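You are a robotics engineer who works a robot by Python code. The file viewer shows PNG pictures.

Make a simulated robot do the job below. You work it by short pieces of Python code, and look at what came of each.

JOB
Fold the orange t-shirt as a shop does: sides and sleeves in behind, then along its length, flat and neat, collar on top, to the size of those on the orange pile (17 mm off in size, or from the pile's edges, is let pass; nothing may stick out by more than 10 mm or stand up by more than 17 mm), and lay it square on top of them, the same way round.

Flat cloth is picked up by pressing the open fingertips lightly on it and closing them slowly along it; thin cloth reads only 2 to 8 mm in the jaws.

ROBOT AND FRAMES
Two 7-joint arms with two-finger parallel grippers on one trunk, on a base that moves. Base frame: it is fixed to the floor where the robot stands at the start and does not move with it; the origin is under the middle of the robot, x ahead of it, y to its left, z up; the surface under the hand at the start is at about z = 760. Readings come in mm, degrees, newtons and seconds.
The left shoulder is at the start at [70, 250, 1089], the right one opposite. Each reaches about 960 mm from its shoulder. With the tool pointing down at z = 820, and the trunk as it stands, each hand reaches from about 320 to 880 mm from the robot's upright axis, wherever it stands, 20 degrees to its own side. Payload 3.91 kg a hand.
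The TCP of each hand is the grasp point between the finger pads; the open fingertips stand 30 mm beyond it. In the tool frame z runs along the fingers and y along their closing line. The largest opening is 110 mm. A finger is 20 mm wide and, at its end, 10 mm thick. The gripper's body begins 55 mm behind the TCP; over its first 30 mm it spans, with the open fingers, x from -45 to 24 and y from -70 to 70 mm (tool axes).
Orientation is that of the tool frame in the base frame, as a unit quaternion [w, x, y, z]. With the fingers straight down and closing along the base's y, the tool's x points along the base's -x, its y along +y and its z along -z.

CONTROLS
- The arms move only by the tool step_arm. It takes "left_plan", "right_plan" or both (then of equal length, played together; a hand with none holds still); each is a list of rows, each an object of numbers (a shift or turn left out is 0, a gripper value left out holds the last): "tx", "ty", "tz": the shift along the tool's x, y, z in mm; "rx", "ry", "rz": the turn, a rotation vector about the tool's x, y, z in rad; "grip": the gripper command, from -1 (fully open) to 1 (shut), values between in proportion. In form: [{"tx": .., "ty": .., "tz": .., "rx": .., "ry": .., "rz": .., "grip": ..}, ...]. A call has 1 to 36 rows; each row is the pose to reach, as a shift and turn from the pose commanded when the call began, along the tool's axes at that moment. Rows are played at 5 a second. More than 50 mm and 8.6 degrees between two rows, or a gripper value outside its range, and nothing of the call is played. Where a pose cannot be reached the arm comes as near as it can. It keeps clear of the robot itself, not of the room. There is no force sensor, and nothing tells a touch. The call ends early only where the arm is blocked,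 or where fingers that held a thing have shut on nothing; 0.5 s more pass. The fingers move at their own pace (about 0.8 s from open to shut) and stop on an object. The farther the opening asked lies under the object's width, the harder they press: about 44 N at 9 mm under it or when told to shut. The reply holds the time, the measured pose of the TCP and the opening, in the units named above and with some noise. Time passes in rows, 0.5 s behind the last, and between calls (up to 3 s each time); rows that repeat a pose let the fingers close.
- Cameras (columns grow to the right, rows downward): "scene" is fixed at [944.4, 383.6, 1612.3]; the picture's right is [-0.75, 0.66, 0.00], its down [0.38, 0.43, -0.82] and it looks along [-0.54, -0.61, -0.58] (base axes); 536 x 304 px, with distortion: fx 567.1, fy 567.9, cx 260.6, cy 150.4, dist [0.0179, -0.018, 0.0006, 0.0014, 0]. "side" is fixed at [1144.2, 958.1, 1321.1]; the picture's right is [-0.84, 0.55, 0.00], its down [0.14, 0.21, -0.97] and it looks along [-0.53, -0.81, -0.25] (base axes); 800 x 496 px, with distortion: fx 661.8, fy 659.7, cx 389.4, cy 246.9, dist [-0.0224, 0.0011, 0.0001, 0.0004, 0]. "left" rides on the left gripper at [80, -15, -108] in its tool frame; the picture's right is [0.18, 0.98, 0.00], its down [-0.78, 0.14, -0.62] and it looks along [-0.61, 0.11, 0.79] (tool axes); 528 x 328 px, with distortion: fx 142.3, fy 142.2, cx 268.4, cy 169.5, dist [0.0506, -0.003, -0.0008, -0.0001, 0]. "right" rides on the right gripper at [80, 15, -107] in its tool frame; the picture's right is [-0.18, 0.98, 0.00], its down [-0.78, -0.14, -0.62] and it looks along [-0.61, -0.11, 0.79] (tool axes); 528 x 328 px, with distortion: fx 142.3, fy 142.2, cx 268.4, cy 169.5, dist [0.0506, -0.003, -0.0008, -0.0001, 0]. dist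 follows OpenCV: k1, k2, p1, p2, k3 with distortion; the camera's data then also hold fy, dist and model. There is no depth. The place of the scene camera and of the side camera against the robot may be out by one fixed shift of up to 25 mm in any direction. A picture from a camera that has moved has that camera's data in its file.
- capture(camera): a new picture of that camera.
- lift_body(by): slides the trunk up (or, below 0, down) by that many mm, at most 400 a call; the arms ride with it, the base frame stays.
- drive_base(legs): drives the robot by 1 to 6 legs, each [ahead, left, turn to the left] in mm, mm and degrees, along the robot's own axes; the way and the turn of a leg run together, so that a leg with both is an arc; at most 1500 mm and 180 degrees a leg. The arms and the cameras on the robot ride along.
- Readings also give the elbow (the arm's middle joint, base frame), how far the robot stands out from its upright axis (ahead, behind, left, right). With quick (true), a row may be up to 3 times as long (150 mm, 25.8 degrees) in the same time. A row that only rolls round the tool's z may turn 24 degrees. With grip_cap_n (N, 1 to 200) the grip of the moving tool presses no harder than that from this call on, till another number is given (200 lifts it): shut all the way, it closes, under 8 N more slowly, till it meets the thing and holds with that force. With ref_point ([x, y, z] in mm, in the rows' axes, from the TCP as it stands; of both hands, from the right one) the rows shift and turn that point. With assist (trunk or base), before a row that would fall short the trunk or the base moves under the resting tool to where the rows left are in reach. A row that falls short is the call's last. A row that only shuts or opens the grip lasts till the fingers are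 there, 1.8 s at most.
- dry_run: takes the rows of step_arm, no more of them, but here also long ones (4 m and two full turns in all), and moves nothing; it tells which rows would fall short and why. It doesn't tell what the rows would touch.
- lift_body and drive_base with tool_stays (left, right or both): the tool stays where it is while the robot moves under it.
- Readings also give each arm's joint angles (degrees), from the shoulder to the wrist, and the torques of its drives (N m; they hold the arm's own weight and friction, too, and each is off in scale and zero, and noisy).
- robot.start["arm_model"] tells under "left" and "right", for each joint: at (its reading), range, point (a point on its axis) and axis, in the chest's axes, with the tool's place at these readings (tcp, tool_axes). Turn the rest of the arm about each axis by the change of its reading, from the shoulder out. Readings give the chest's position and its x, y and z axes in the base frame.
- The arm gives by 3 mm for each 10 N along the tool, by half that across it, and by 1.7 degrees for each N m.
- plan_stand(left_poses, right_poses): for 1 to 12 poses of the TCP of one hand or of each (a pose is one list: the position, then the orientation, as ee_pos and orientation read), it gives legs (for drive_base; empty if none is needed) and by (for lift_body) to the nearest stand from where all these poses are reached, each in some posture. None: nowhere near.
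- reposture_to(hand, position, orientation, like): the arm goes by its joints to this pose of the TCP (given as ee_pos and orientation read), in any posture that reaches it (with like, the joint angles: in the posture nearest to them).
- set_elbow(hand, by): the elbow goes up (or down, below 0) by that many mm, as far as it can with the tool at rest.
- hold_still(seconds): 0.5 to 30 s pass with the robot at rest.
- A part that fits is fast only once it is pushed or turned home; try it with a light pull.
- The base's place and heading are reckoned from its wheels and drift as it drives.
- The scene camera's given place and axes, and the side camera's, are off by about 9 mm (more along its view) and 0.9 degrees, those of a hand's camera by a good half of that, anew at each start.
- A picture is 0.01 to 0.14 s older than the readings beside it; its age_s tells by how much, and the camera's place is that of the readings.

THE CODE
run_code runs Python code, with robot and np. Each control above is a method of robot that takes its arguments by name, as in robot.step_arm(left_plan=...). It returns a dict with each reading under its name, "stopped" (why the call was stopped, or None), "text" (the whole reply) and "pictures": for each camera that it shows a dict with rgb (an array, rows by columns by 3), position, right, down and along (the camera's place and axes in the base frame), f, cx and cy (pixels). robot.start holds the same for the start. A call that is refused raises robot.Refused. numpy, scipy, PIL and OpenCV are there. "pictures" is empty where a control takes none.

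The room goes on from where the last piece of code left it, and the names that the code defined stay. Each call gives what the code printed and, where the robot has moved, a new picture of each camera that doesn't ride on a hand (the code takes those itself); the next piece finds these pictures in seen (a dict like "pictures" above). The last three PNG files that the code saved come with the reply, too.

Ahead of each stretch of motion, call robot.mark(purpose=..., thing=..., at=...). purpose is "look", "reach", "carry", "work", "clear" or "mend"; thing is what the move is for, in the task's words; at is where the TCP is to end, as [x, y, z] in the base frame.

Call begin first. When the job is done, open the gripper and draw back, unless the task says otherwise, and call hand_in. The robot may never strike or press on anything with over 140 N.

Request:
begin()

```text
The code runs in /workdir/runs/start0.
time_s: 0.0
left_ee_pos: [501.8, -38.6, 1000.7]
left_orientation: [-0.001, -0.002, 1.0, 0.002]
left_width: 109.9
left_joint angles: [98.5, 14.1, -84.1, 100.1, 99.4, -96.4, 87.2]
left_joint torques: [17.64, 1.0, 6.42, 0.19, -0.29, -0.2, -0.04]
left_elbow: [458.0, 328.0, 1149.2]
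right_ee_pos: [392.6, -590.4, 1088.3]
right_orientation: [0.003, 0.0, 1.0, -0.002]
right_width: 109.9
right_joint angles: [108.9, -6.0, 78.1, 105.0, 68.7, 97.8, 77.6]
right_joint torques: [24.09, -3.0, -9.86, -4.7, 0.43, 0.02, 0.04]
right_elbow: [446.9, -227.0, 1222.1]
trunk travel left (down, up): [-524.0, 416.0]
robot x, y, heading: [-2.7, -1.9, -0.1]
stands out: [550.0, 290.0, 380.0, 660.0]
chest position: [4.5, -1.0, 1089.0]
chest axes: [[1.0, 0.0, -0.0041], [0.0, 1.0, 0.0009], [0.0041, -0.0009, 1.0]]
at 0 s; pictures: scene, side
```

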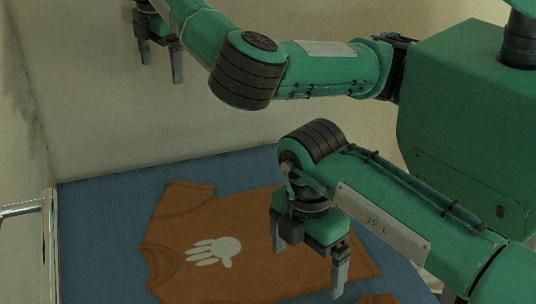

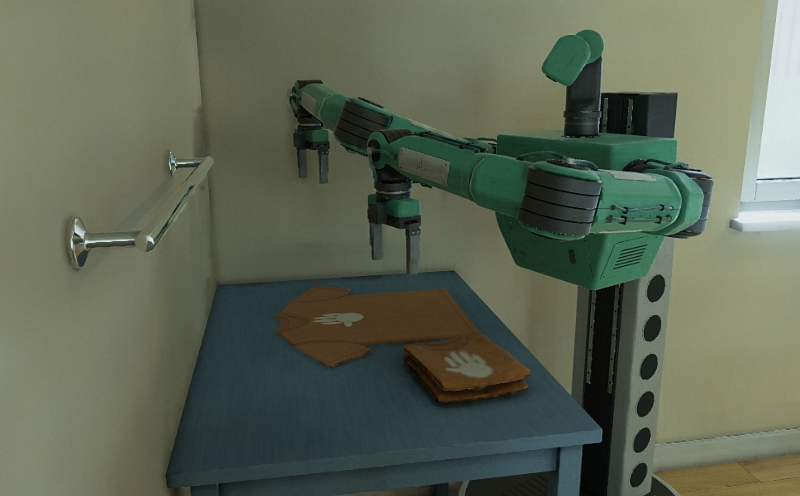

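```python
from PIL import Image
import cv2, json
def save(p,name,s=2):
    im=Image.fromarray(p['rgb'].astype(np.uint8))
    im=im.resize((im.width*s,im.height*s),Image.LANCZOS); im.save(name)
print(robot.start.keys())
P0={}
for c in ['scene','side','left','right']:
    r=robot.capture(camera=c)
    P0[c]=r['pictures'][c]
    print(c,{k:v for k,v in P0[c].items() if k!='rgb'})
save(P0['left'],'l.png',3);save(P0['right'],'r.png',3);save(P0['scene'],'s.png',3)
print(robot.start['arm_model'])
```

```text
dict_keys(['stopped', 'text', 'time_s', 'left_ee_pos', 'left_orientation', 'left_width', 'left_joint angles', 'left_joint torques', 'left_elbow', 'right_ee_pos', 'right_orientation', 'right_width', 'right_joint angles', 'right_joint torques', 'right_elbow', 'trunk travel left (down, up)', 'robot x, y, heading', 'stands out', 'chest position', 'chest axes', 'pictures', 'arm_model'])
scene {'position': array([ 944.4,  383.6, 1612.3]), 'right': array([-0.7498,  0.6617,  0.    ]), 'down': array([ 0.3827,  0.4336, -0.8158]), 'along': array([-0.5398, -0.6117, -0.5783]), 'f': 567.1, 'cx': 260.6, 'cy': 150.4, 'fy': 567.9, 'dist': array([ 0.0179, -0.018 ,  0.0006,  0.0014,  0.    ]), 'model': 'radial', 'age_s': 0.024}
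side {'position': array([1144.2,  958.1, 1321.1]), 'right': array([-0.8382,  0.5454,  0.    ]), 'down': array([ 0.1351,  0.2075, -0.9689]), 'along': array([-0.5284, -0.8121, -0.2476]), 'f': 661.8, 'cx': 389.4, 'cy': 246.9, 'fy': 659.7, 'dist': array([-0.0224,  0.0011,  0.0001,  0.0004,  0.    ]), 'model': 'radial', 'age_s': 0.036}
left {'position': array([ 421.4,  -53.7, 1108. ]), 'right': array([-0.1832,  0.983 ,  0.0032]), 'down': array([0.7772, 0.1429, 0.6129]), 'along': array([ 0.602 ,  0.1148, -0.7902]), 'f': 142.3, 'cx': 268.4, 'cy': 169.5, 'fy': 142.2, 'dist': array([ 0.0506, -0.003 , -0.0008, -0.0001,  0.    ]), 'model': 'radial', 'age_s': 0.037}
right {'position': array([ 312.3, -575.3, 1194.9]), 'right': array([ 0.1774,  0.9841, -0.0042]), 'down': array([ 0.7732, -0.1367,  0.6193]), 'along': array([ 0.6088, -0.1131, -0.7852]), 'f': 142.3, 'cx': 268.4, 'cy': 169.5, 'fy': 142.2, 'dist': array([ 0.0506, -0.003 , -0.0008, -0.0001,  0.    ]), 'model': 'radial', 'age_s': 0.05}
{'left': {'at': [98.49, 14.07, -84.14, 100.09, 99.41, -96.42, 87.19], 'range': [[-66.0, 170.0], [-23.0, 147.0], [-147.0, 147.0], [2.0, 144.0], [-164.0, 164.0], [-115.0, 115.0], [-172.0, 172.0]], 'point': [[65.5, 175.4, 0.4], [65.5, 251.0, 0.4], [180.6, 280.2, 18.0], [453.5, 329.0, 61.9], [479.3, 212.9, 78.4], [492.4, -36.9, 106.2], [492.8, -36.8, 51.2]], 'axis': [[0.0, -1.0, 0.0009], [-0.1517, 0.0009, 0.9884], [-0.9588, -0.2432, -0.1469], [0.1754, -0.0999, -0.9794], [-0.0521, 0.9925, -0.1105], [-0.9986, -0.0531, -0.0064], [-0.0063, -0.0016, 1.0]], 'slides': [False, False, False, False, False, False, False], 'tcp': [493.6, -36.6, -83.8], 'tool_axes': [[-1.0, -0.0041, -0.0063], [-0.0042, 1.0, 0.0016], [0.0063, 0.0016, -1.0]]}, 'right': {'at': [108.87, -6.03, 78.06, 104.99, 68.71, 97.78, 77.62], 'range':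 [[-66.0, 170.0], [-23.0, 147.0], [-147.0, 147.0], [2.0, 144.0], [-164.0, 164.0], [-115.0, 115.0], [-172.0, 172.0]], 'point': [[65.5, -173.4, 0.8], [65.5, -249.0, 0.8], [178.3, -236.4, 39.9], [442.0, -226.4, 135.6], [434.9, -343.8, 159.4], [380.9, -587.1, 194.1], [381.6, -587.4, 139.1]], 'axis': [[0.0, -1.0, 0.0009], [0.3272, -0.0009, -0.9449], [0.9397, 0.1053, 0.3253], [0.3407, -0.2065, -0.9172], [-0.2147, -0.9669, 0.1379], [0.9766, -0.2147, 0.0152], [0.0143, -0.0059, -0.9999]], 'slides': [False, False, False, False, False, False, False], 'tcp': [383.6, -588.2, 4.1], 'tool_axes': [[-0.9999, 0.0003, -0.0143], [0.0003, 1.0, -0.0059], [0.0143, -0.0059, -0.9999]]}}
at 0 s; pictures: l.png, r.png, s.png
```

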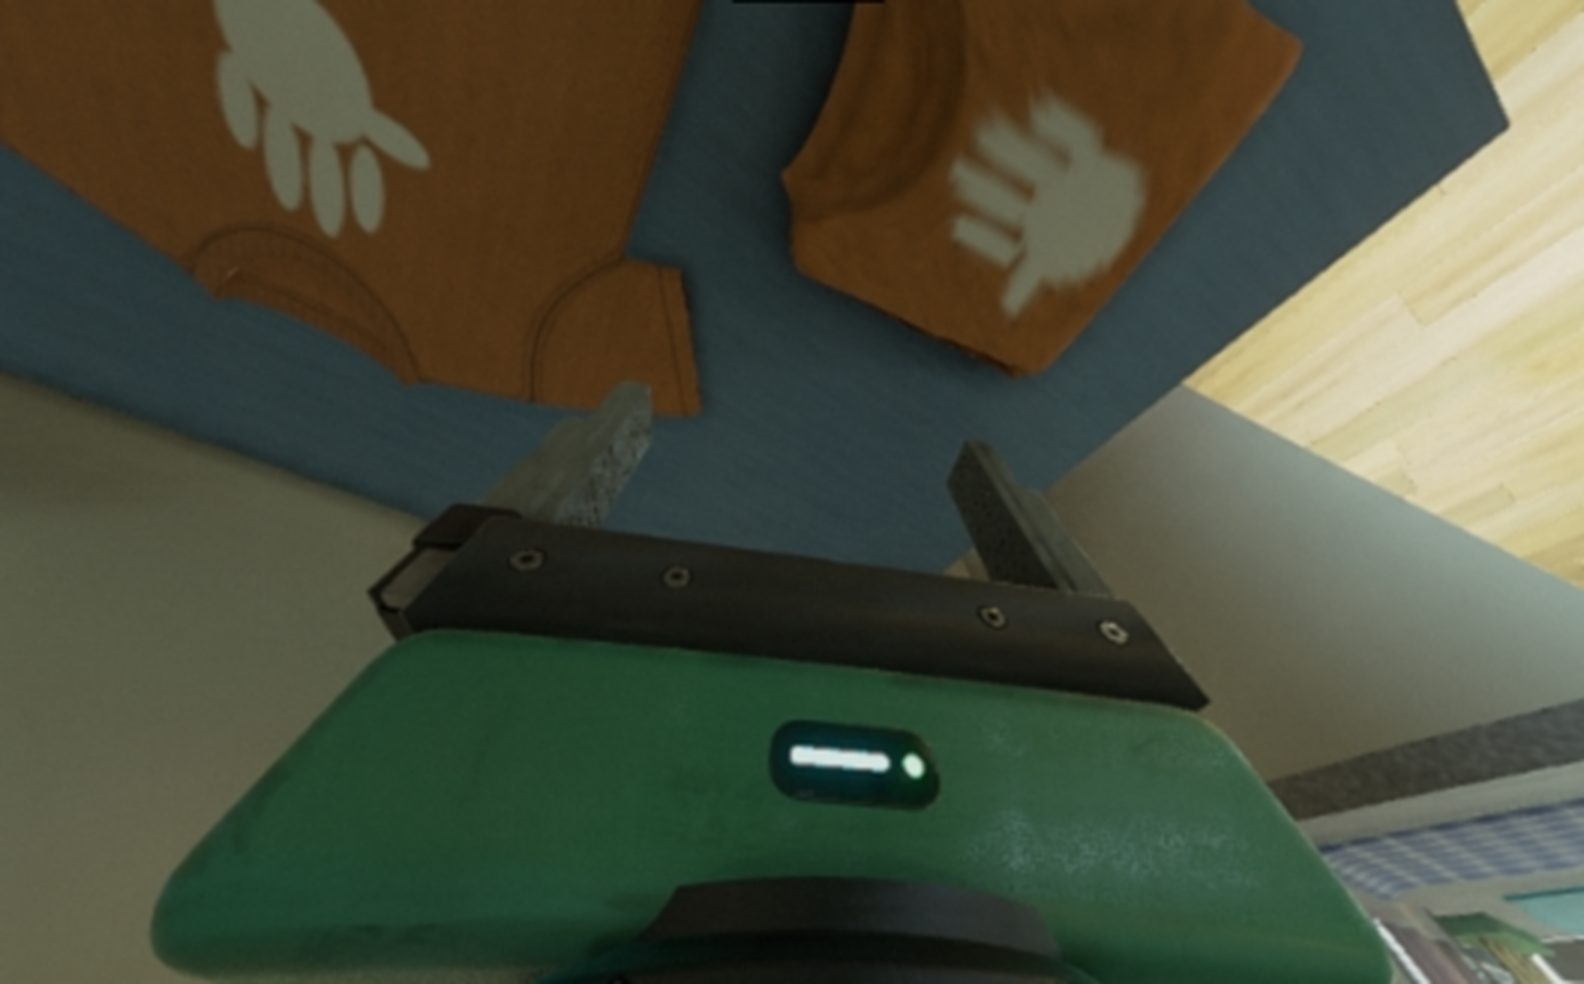

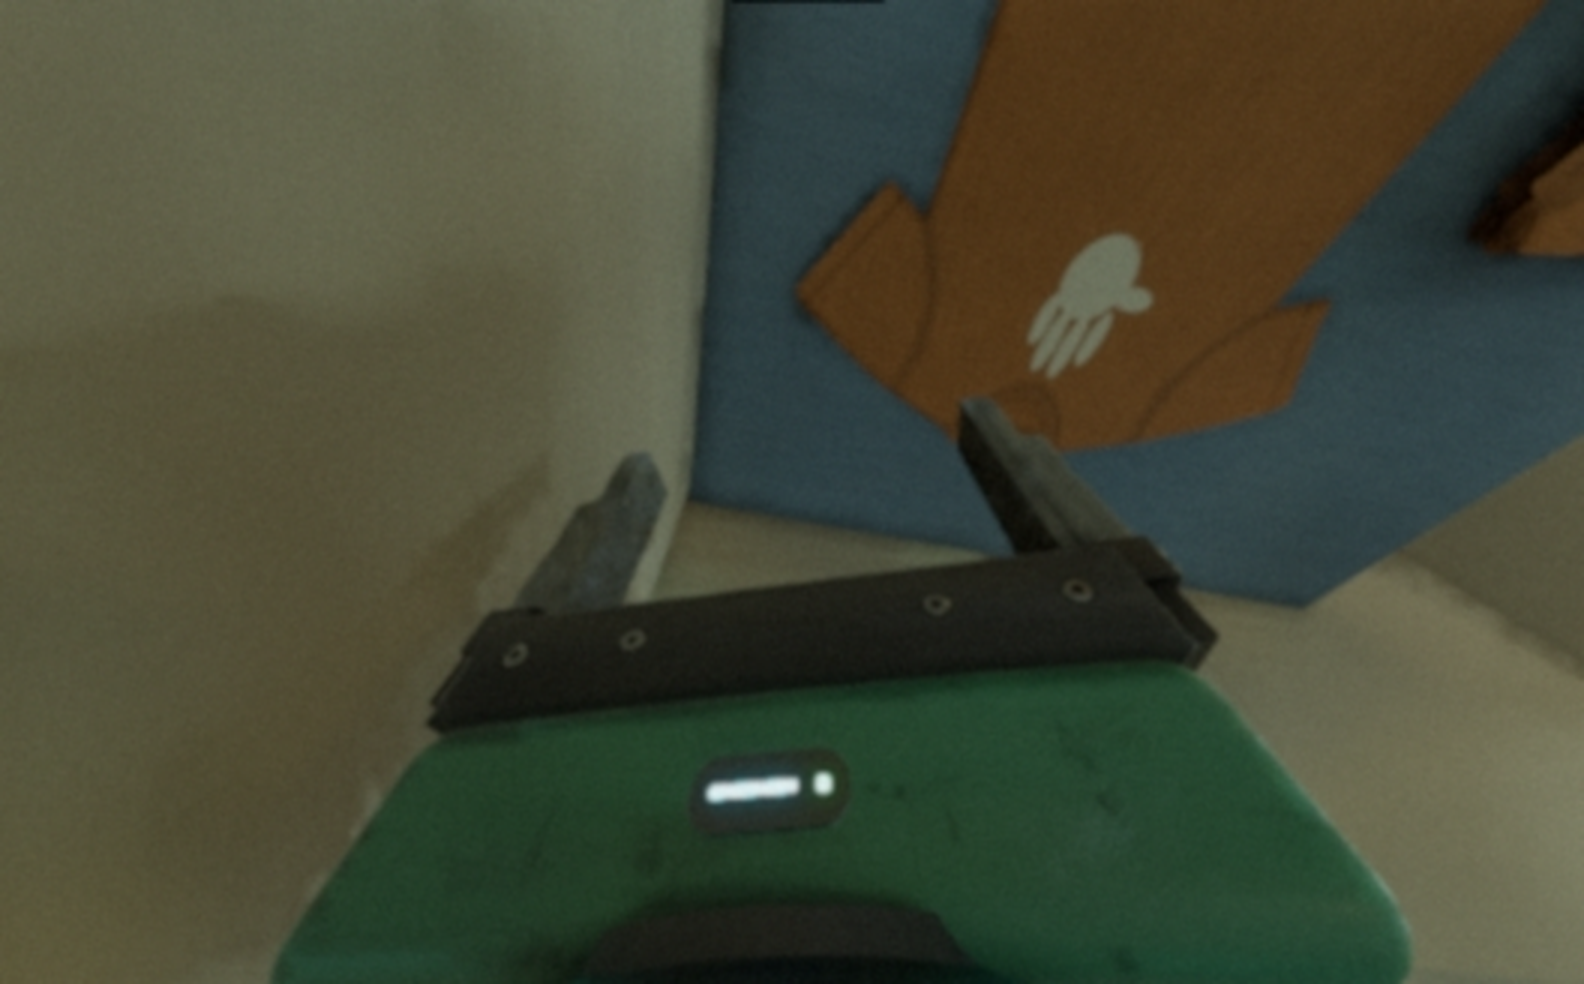

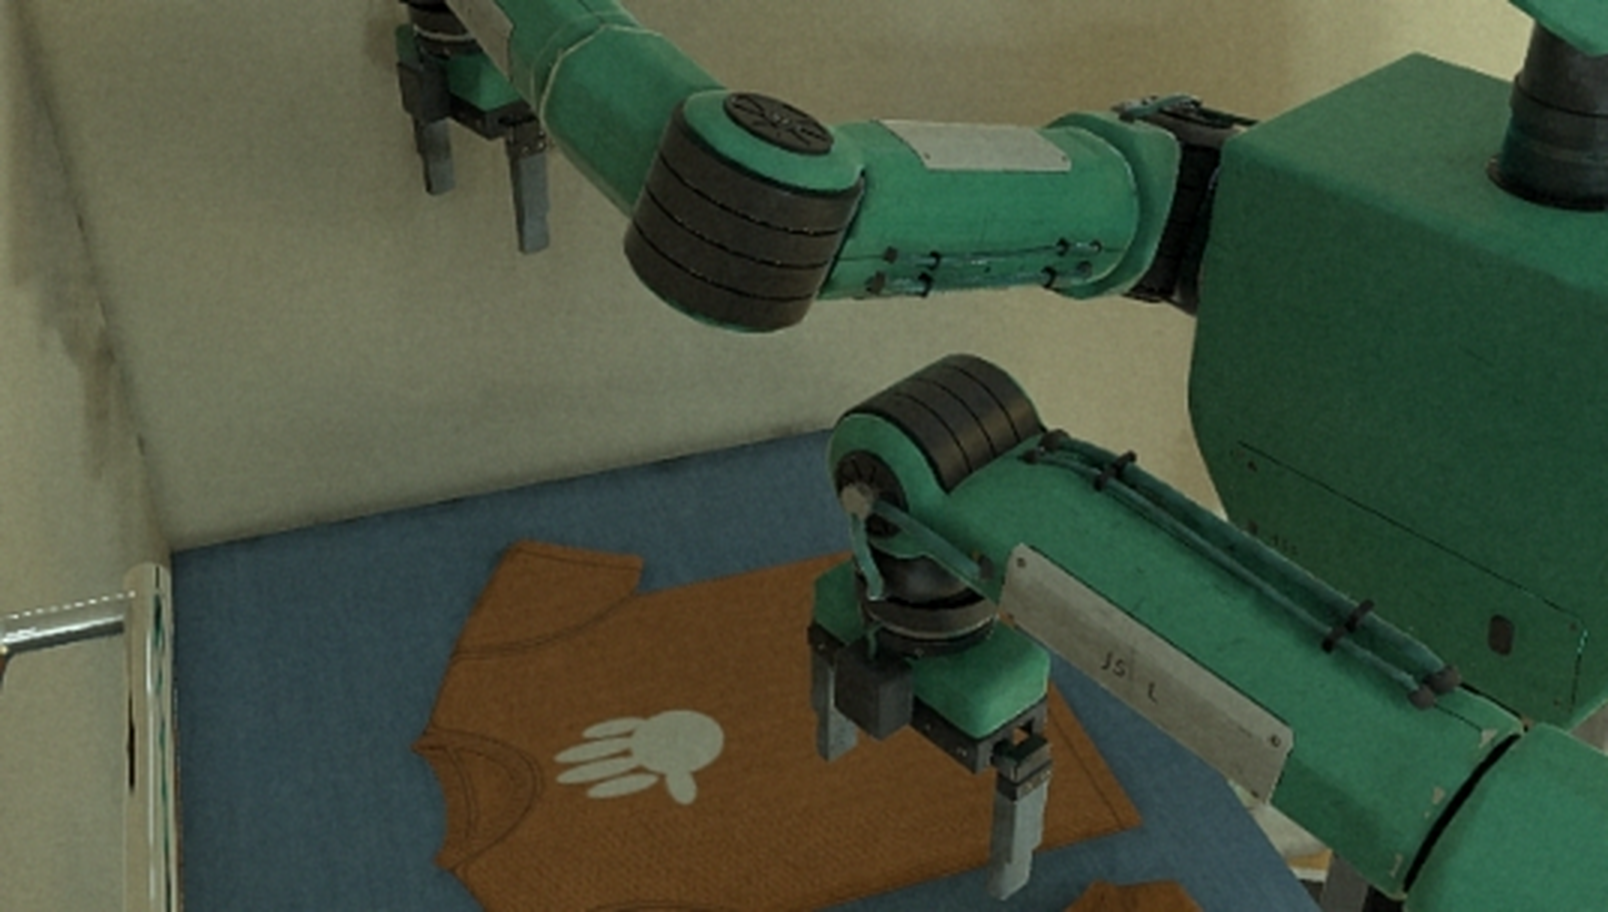

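```python
def proj(p,X):
    X=np.asarray(X,float); d=X-p['position']
    x=d@p['right']; y=d@p['down']; z=d@p['along']
    x=x/z;y=y/z
    k1,k2,p1,p2,k3=p['dist']; r2=x*x+y*y
    f=1+k1*r2+k2*r2**2+k3*r2**3
    xd=x*f+2*p1*x*y+p2*(r2+2*x*x); yd=y*f+p1*(r2+2*y*y)+2*p2*x*y
    u=p['f']*xd+p['cx']; v=p['fy']*yd+p['cy']
    bad=(z<=0)|(r2>9)
    u=np.where(bad,-1000,u); v=np.where(bad,-1000,v)
    return np.stack([u,v],-1)
def ray(p,uv):
    K=np.array([[p['f'],0,p['cx']],[0,p['fy'],p['cy']],[0,0,1]])
    n=cv2.undistortPointsIter(np.array(uv,float).reshape(-1,1,2),K,np.array(p['dist']),None,None,(3,100,1e-9)).reshape(-1,2)
    d=n[:,:1]*p['right']+n[:,1:]*p['down']+p['along']
    return d/np.linalg.norm(d,axis=1,keepdims=True)
def onz(p,uv,z=760):
    d=ray(p,uv); t=(z-p['position'][2])/d[:,2]
    return p['position']+t[:,None]*d
from PIL import ImageDraw
def ortho(p,name=None,z=760,xr=(150,950),yr=(-750,450),s=1.2,grid=50,gain=1.5,pts=None):
    # up = +x, left = +y
    xs=np.arange(xr[1],xr[0],-1/s); ys=np.arange(yr[1],yr[0],-1/s)
    X,Y=np.meshgrid(xs,ys,indexing='ij')
    uv=proj(p,np.stack([X,Y,np.full_like(X,z)],-1)).astype(np.float32)
    im=cv2.remap(p['rgb'].astype(np.uint8),uv[...,0],uv[...,1],cv2.INTER_CUBIC)
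    im=np.clip(im.astype(float)*gain,0,255).astype(np.uint8)
    I=Image.fromarray(im); D=ImageDraw.Draw(I,'RGBA')
    if grid:
        for x in range(int(np.ceil(xr[0]/grid)*grid),xr[1]+1,grid):
            v=(xr[1]-x)*s; D.line([(0,v),(I.width,v)],fill=(255,255,255,70 if x%100==0 else 30)); D.text((2,v),str(x),fill=(255,255,0))
        for y in range(int(np.ceil(yr[0]/grid)*grid),yr[1]+1,grid):
            u=(yr[1]-y)*s; D.line([(u,0),(u,I.height)],fill=(255,255,255,70 if y%100==0 else 30)); D.text((u+2,2),str(y),fill=(255,255,0))
    if pts is not None:
        for q in pts:
            u=(yr[1]-q[1])*s; v=(xr[1]-q[0])*s; D.ellipse([u-3,v-3,u+3,v+3],outline=(0,255,255))
    if name: I.save(name)
    return I
ortho(P0['side'],'o1.png');ortho(P0['left'],'o2.png');ortho(P0['right'],'o3.png')
```

```text
at 0 s; pictures: o1.png, o2.png, o3.png
```

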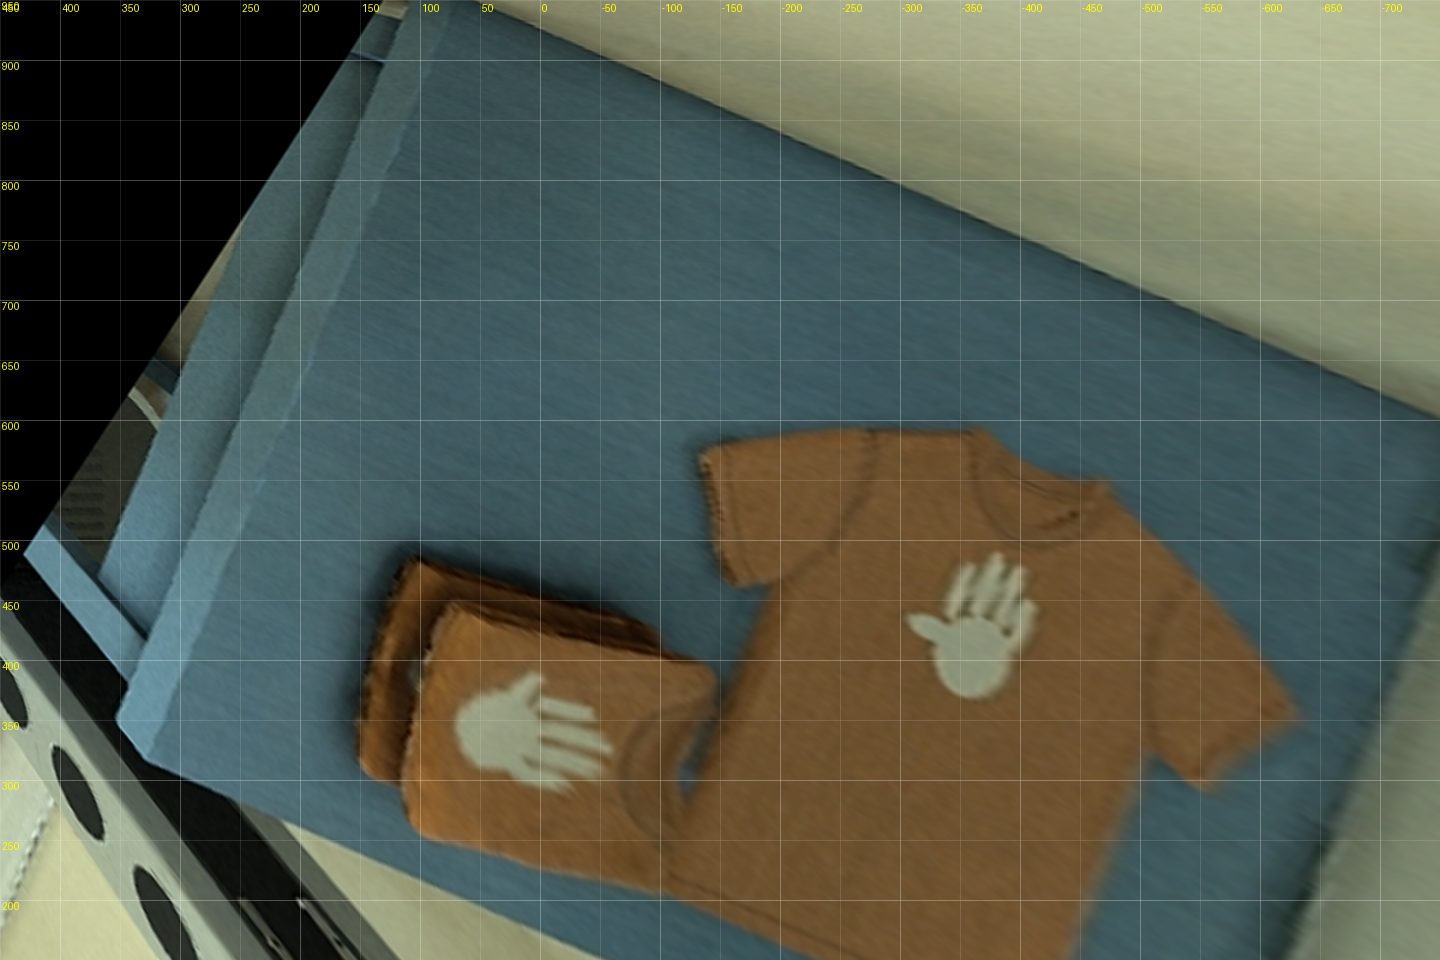

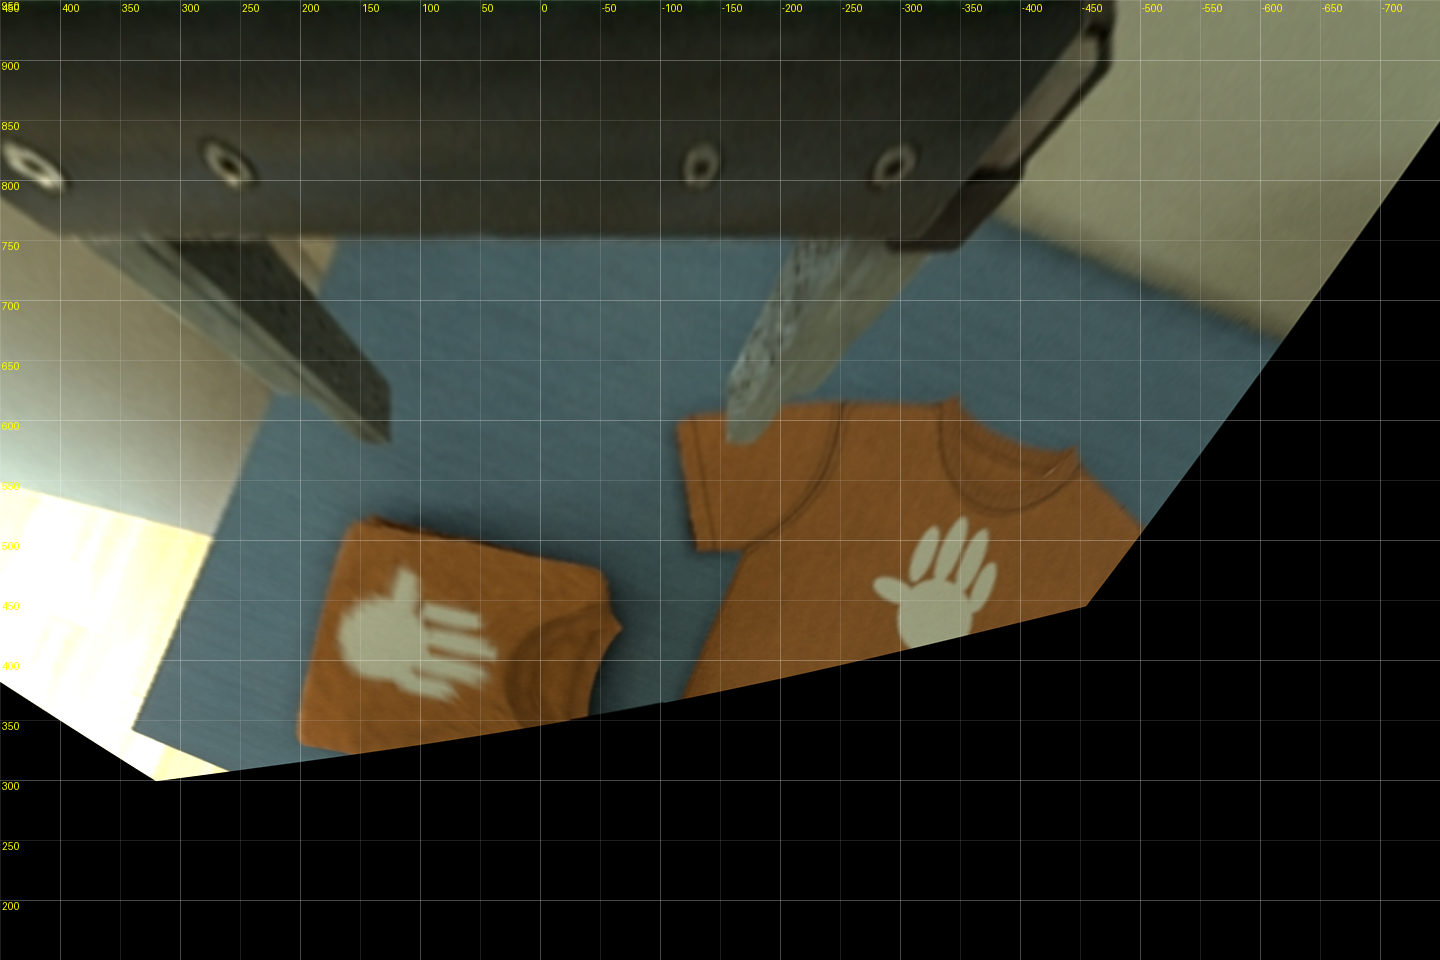

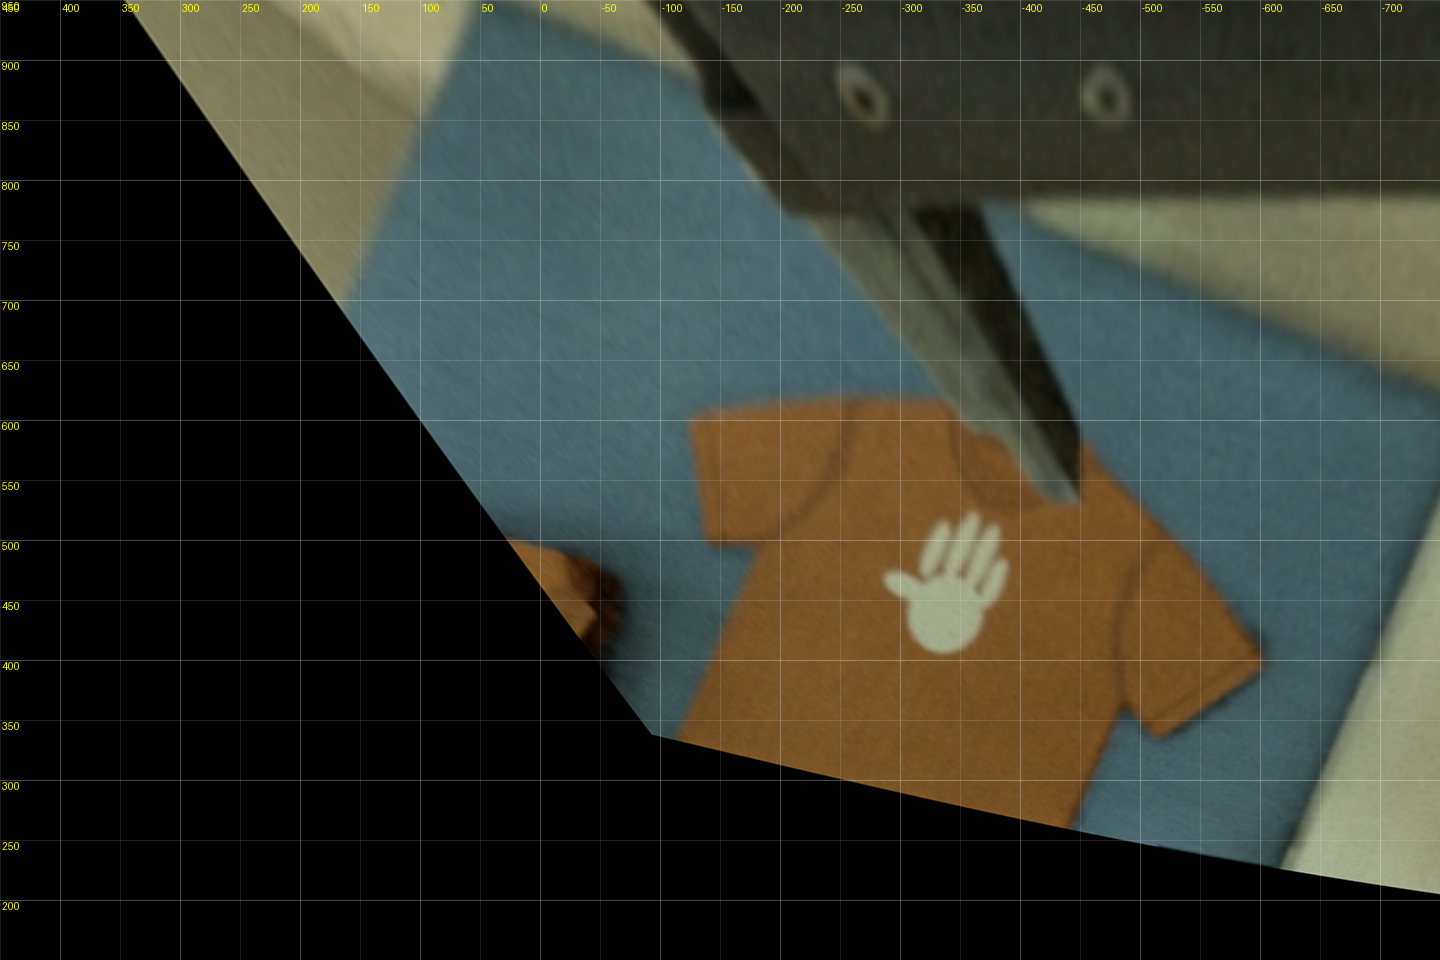

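```python
def cap(c,n=6):
    ps=[robot.capture(camera=c)['pictures'][c] for _ in range(n)]
    p=dict(ps[-1]); p['rgb']=np.mean([q['rgb'].astype(float) for q in ps],0)
    for k in ['position','right','down','along']:
        p[k]=np.mean([q[k] for q in ps],0)
    return p
def crop(p,name,box,s=5,gain=1.6,grid=0):
    x0,y0,x1,y1=box
    a=np.clip(p['rgb'][y0:y1,x0:x1].astype(np.float32)*gain,0,255)
    a=cv2.resize(a,None,fx=s,fy=s,interpolation=cv2.INTER_CUBIC)
    I=Image.fromarray(np.clip(a,0,255).astype(np.uint8)); D=ImageDraw.Draw(I,'RGBA')
    if grid:
        for x in range((x0//grid+1)*grid,x1,grid):
            u=(x-x0+.5)*s; D.line([(u,0),(u,I.height)],fill=(255,255,255,40)); D.text((u+2,2),str(x),fill=(255,255,0))
        for y in range((y0//grid+1)*grid,y1,grid):
            v=(y-y0+.5)*s; D.line([(0,v),(I.width,v)],fill=(255,255,255,40)); D.text((2,v),str(y),fill=(255,255,0))
    if name: I.save(name)
    return I
for c in ['scene','side','left','right']: P0[c]=cap(c,8)
crop(P0['side'],'a.png',(260,265,560,425),5,grid=20)
crop(P0['left'],'b.png',(0,0,520,180),3,grid=20)
crop(P0['right'],'c.png',(220,0,528,220),5,grid=20)
```

```text
at 0 s; pictures: a.png, b.png, c.png
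```

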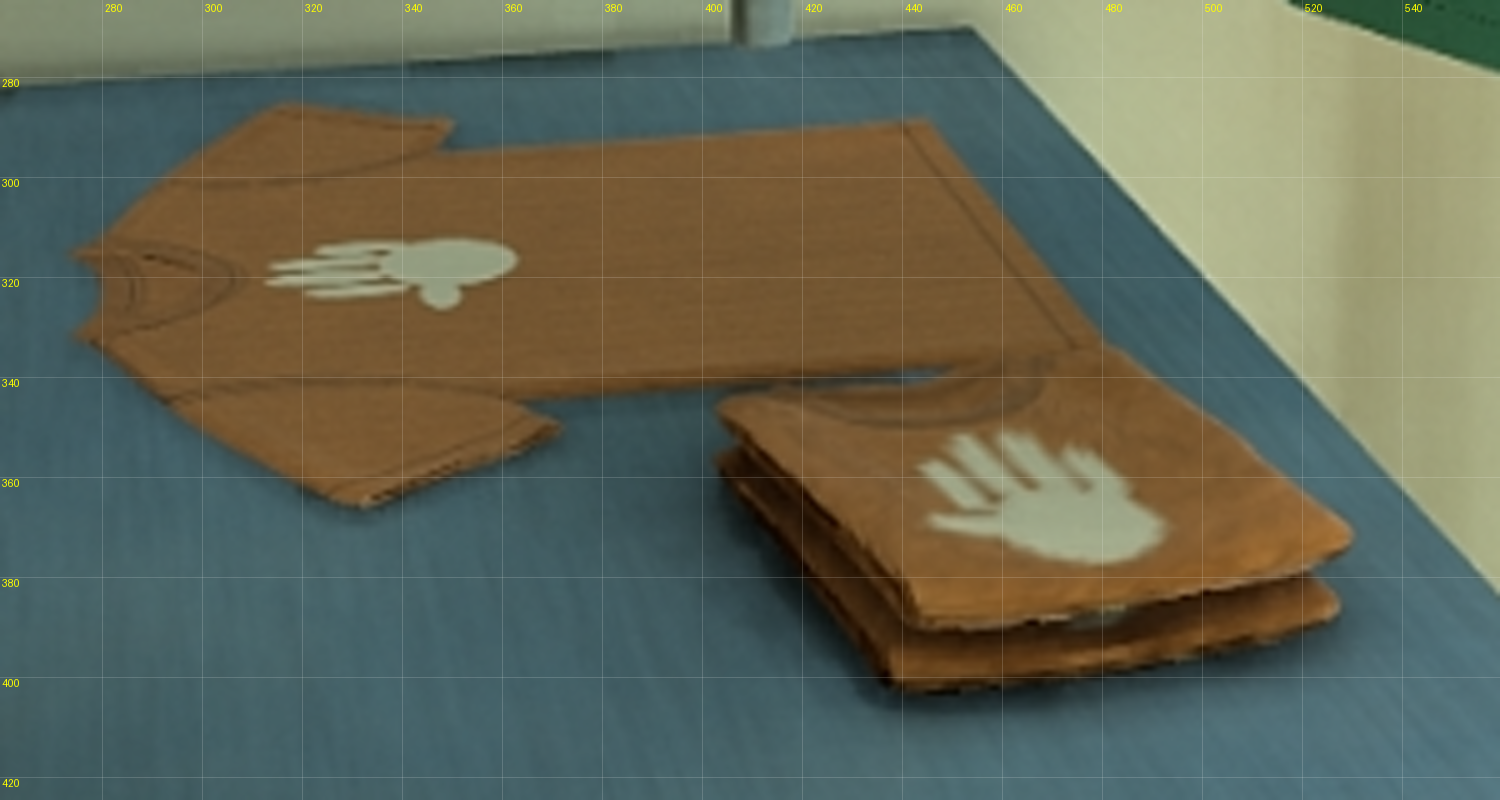

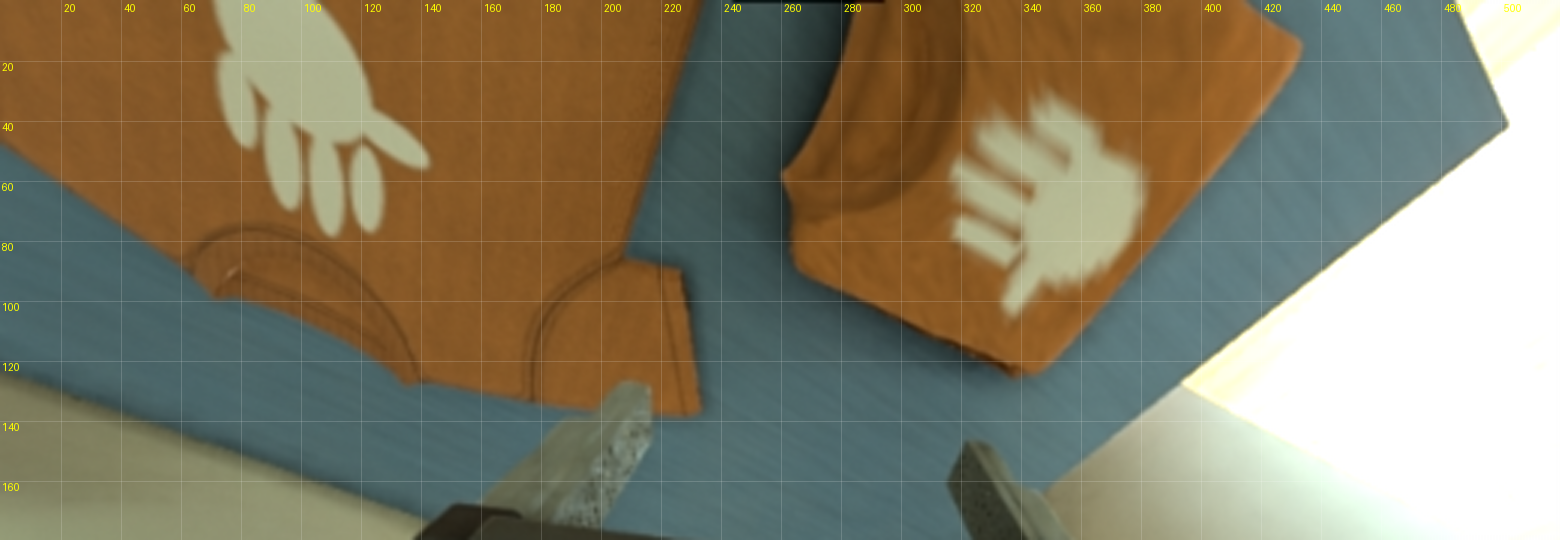

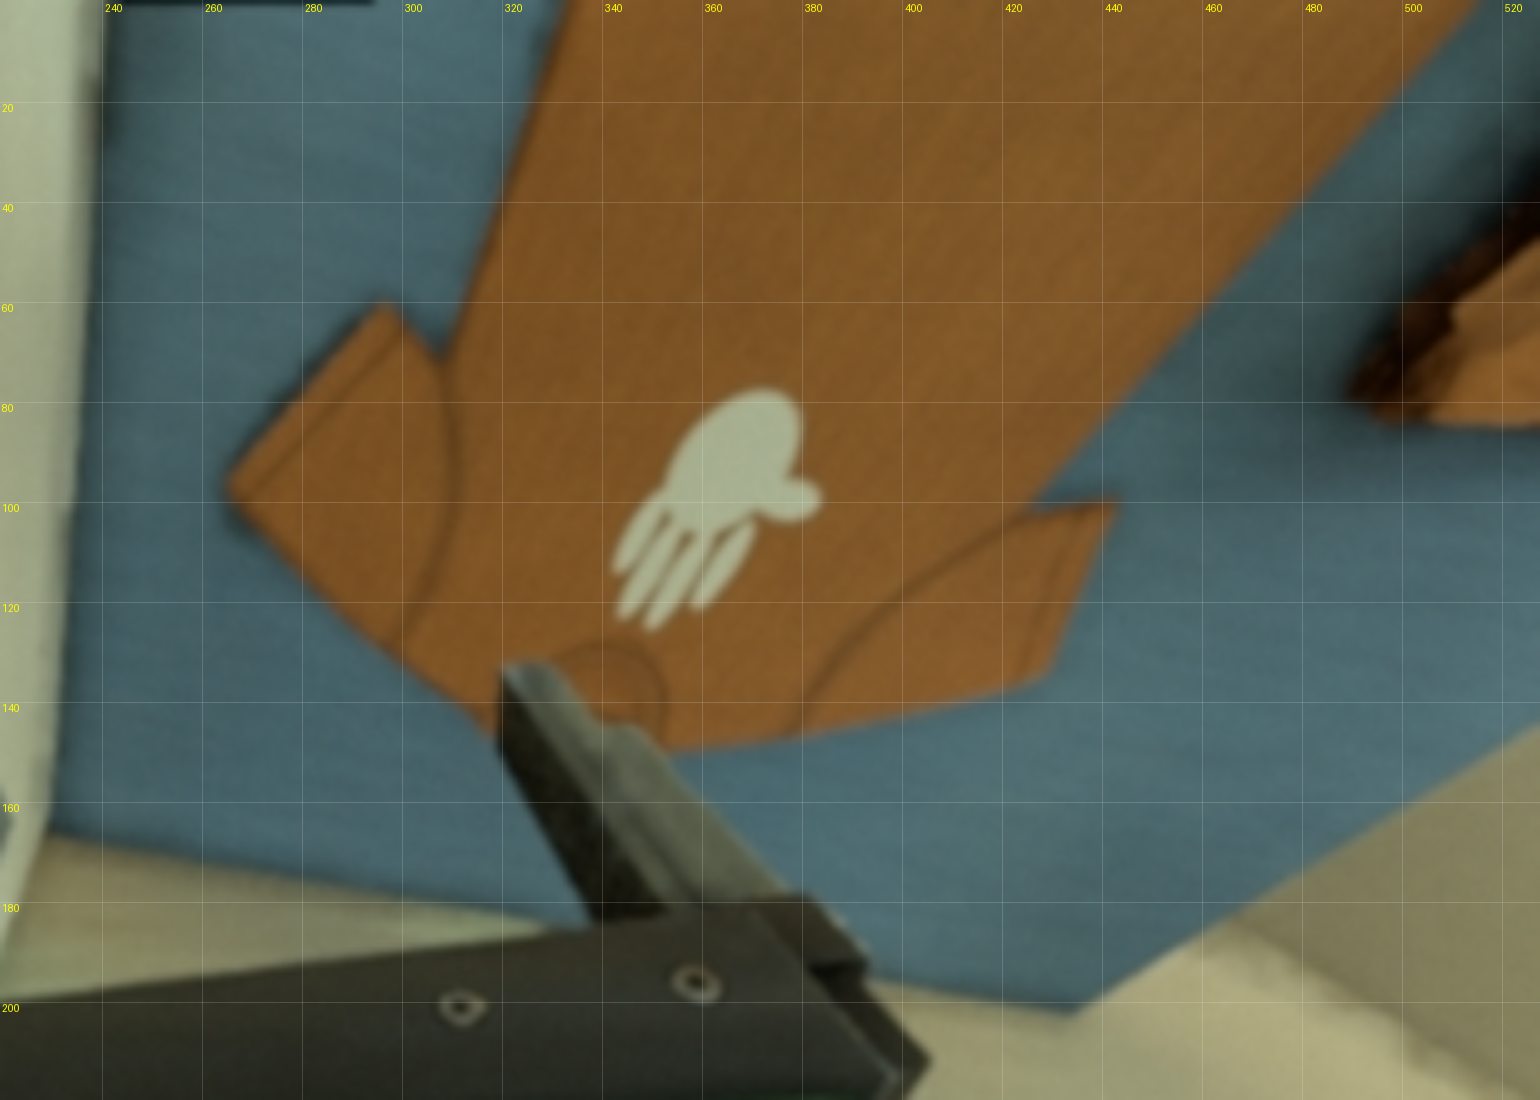

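```python
crop(P0['scene'],'a.png',(120,160,420,304),5,grid=20)
crop(P0['side'],'b.png',(150,240,630,496),3,grid=20)
crop(P0['side'],'c.png',(270,60,450,290),6,grid=20)
```

```text
at 0 s; pictures: a.png, b.png, c.png
```

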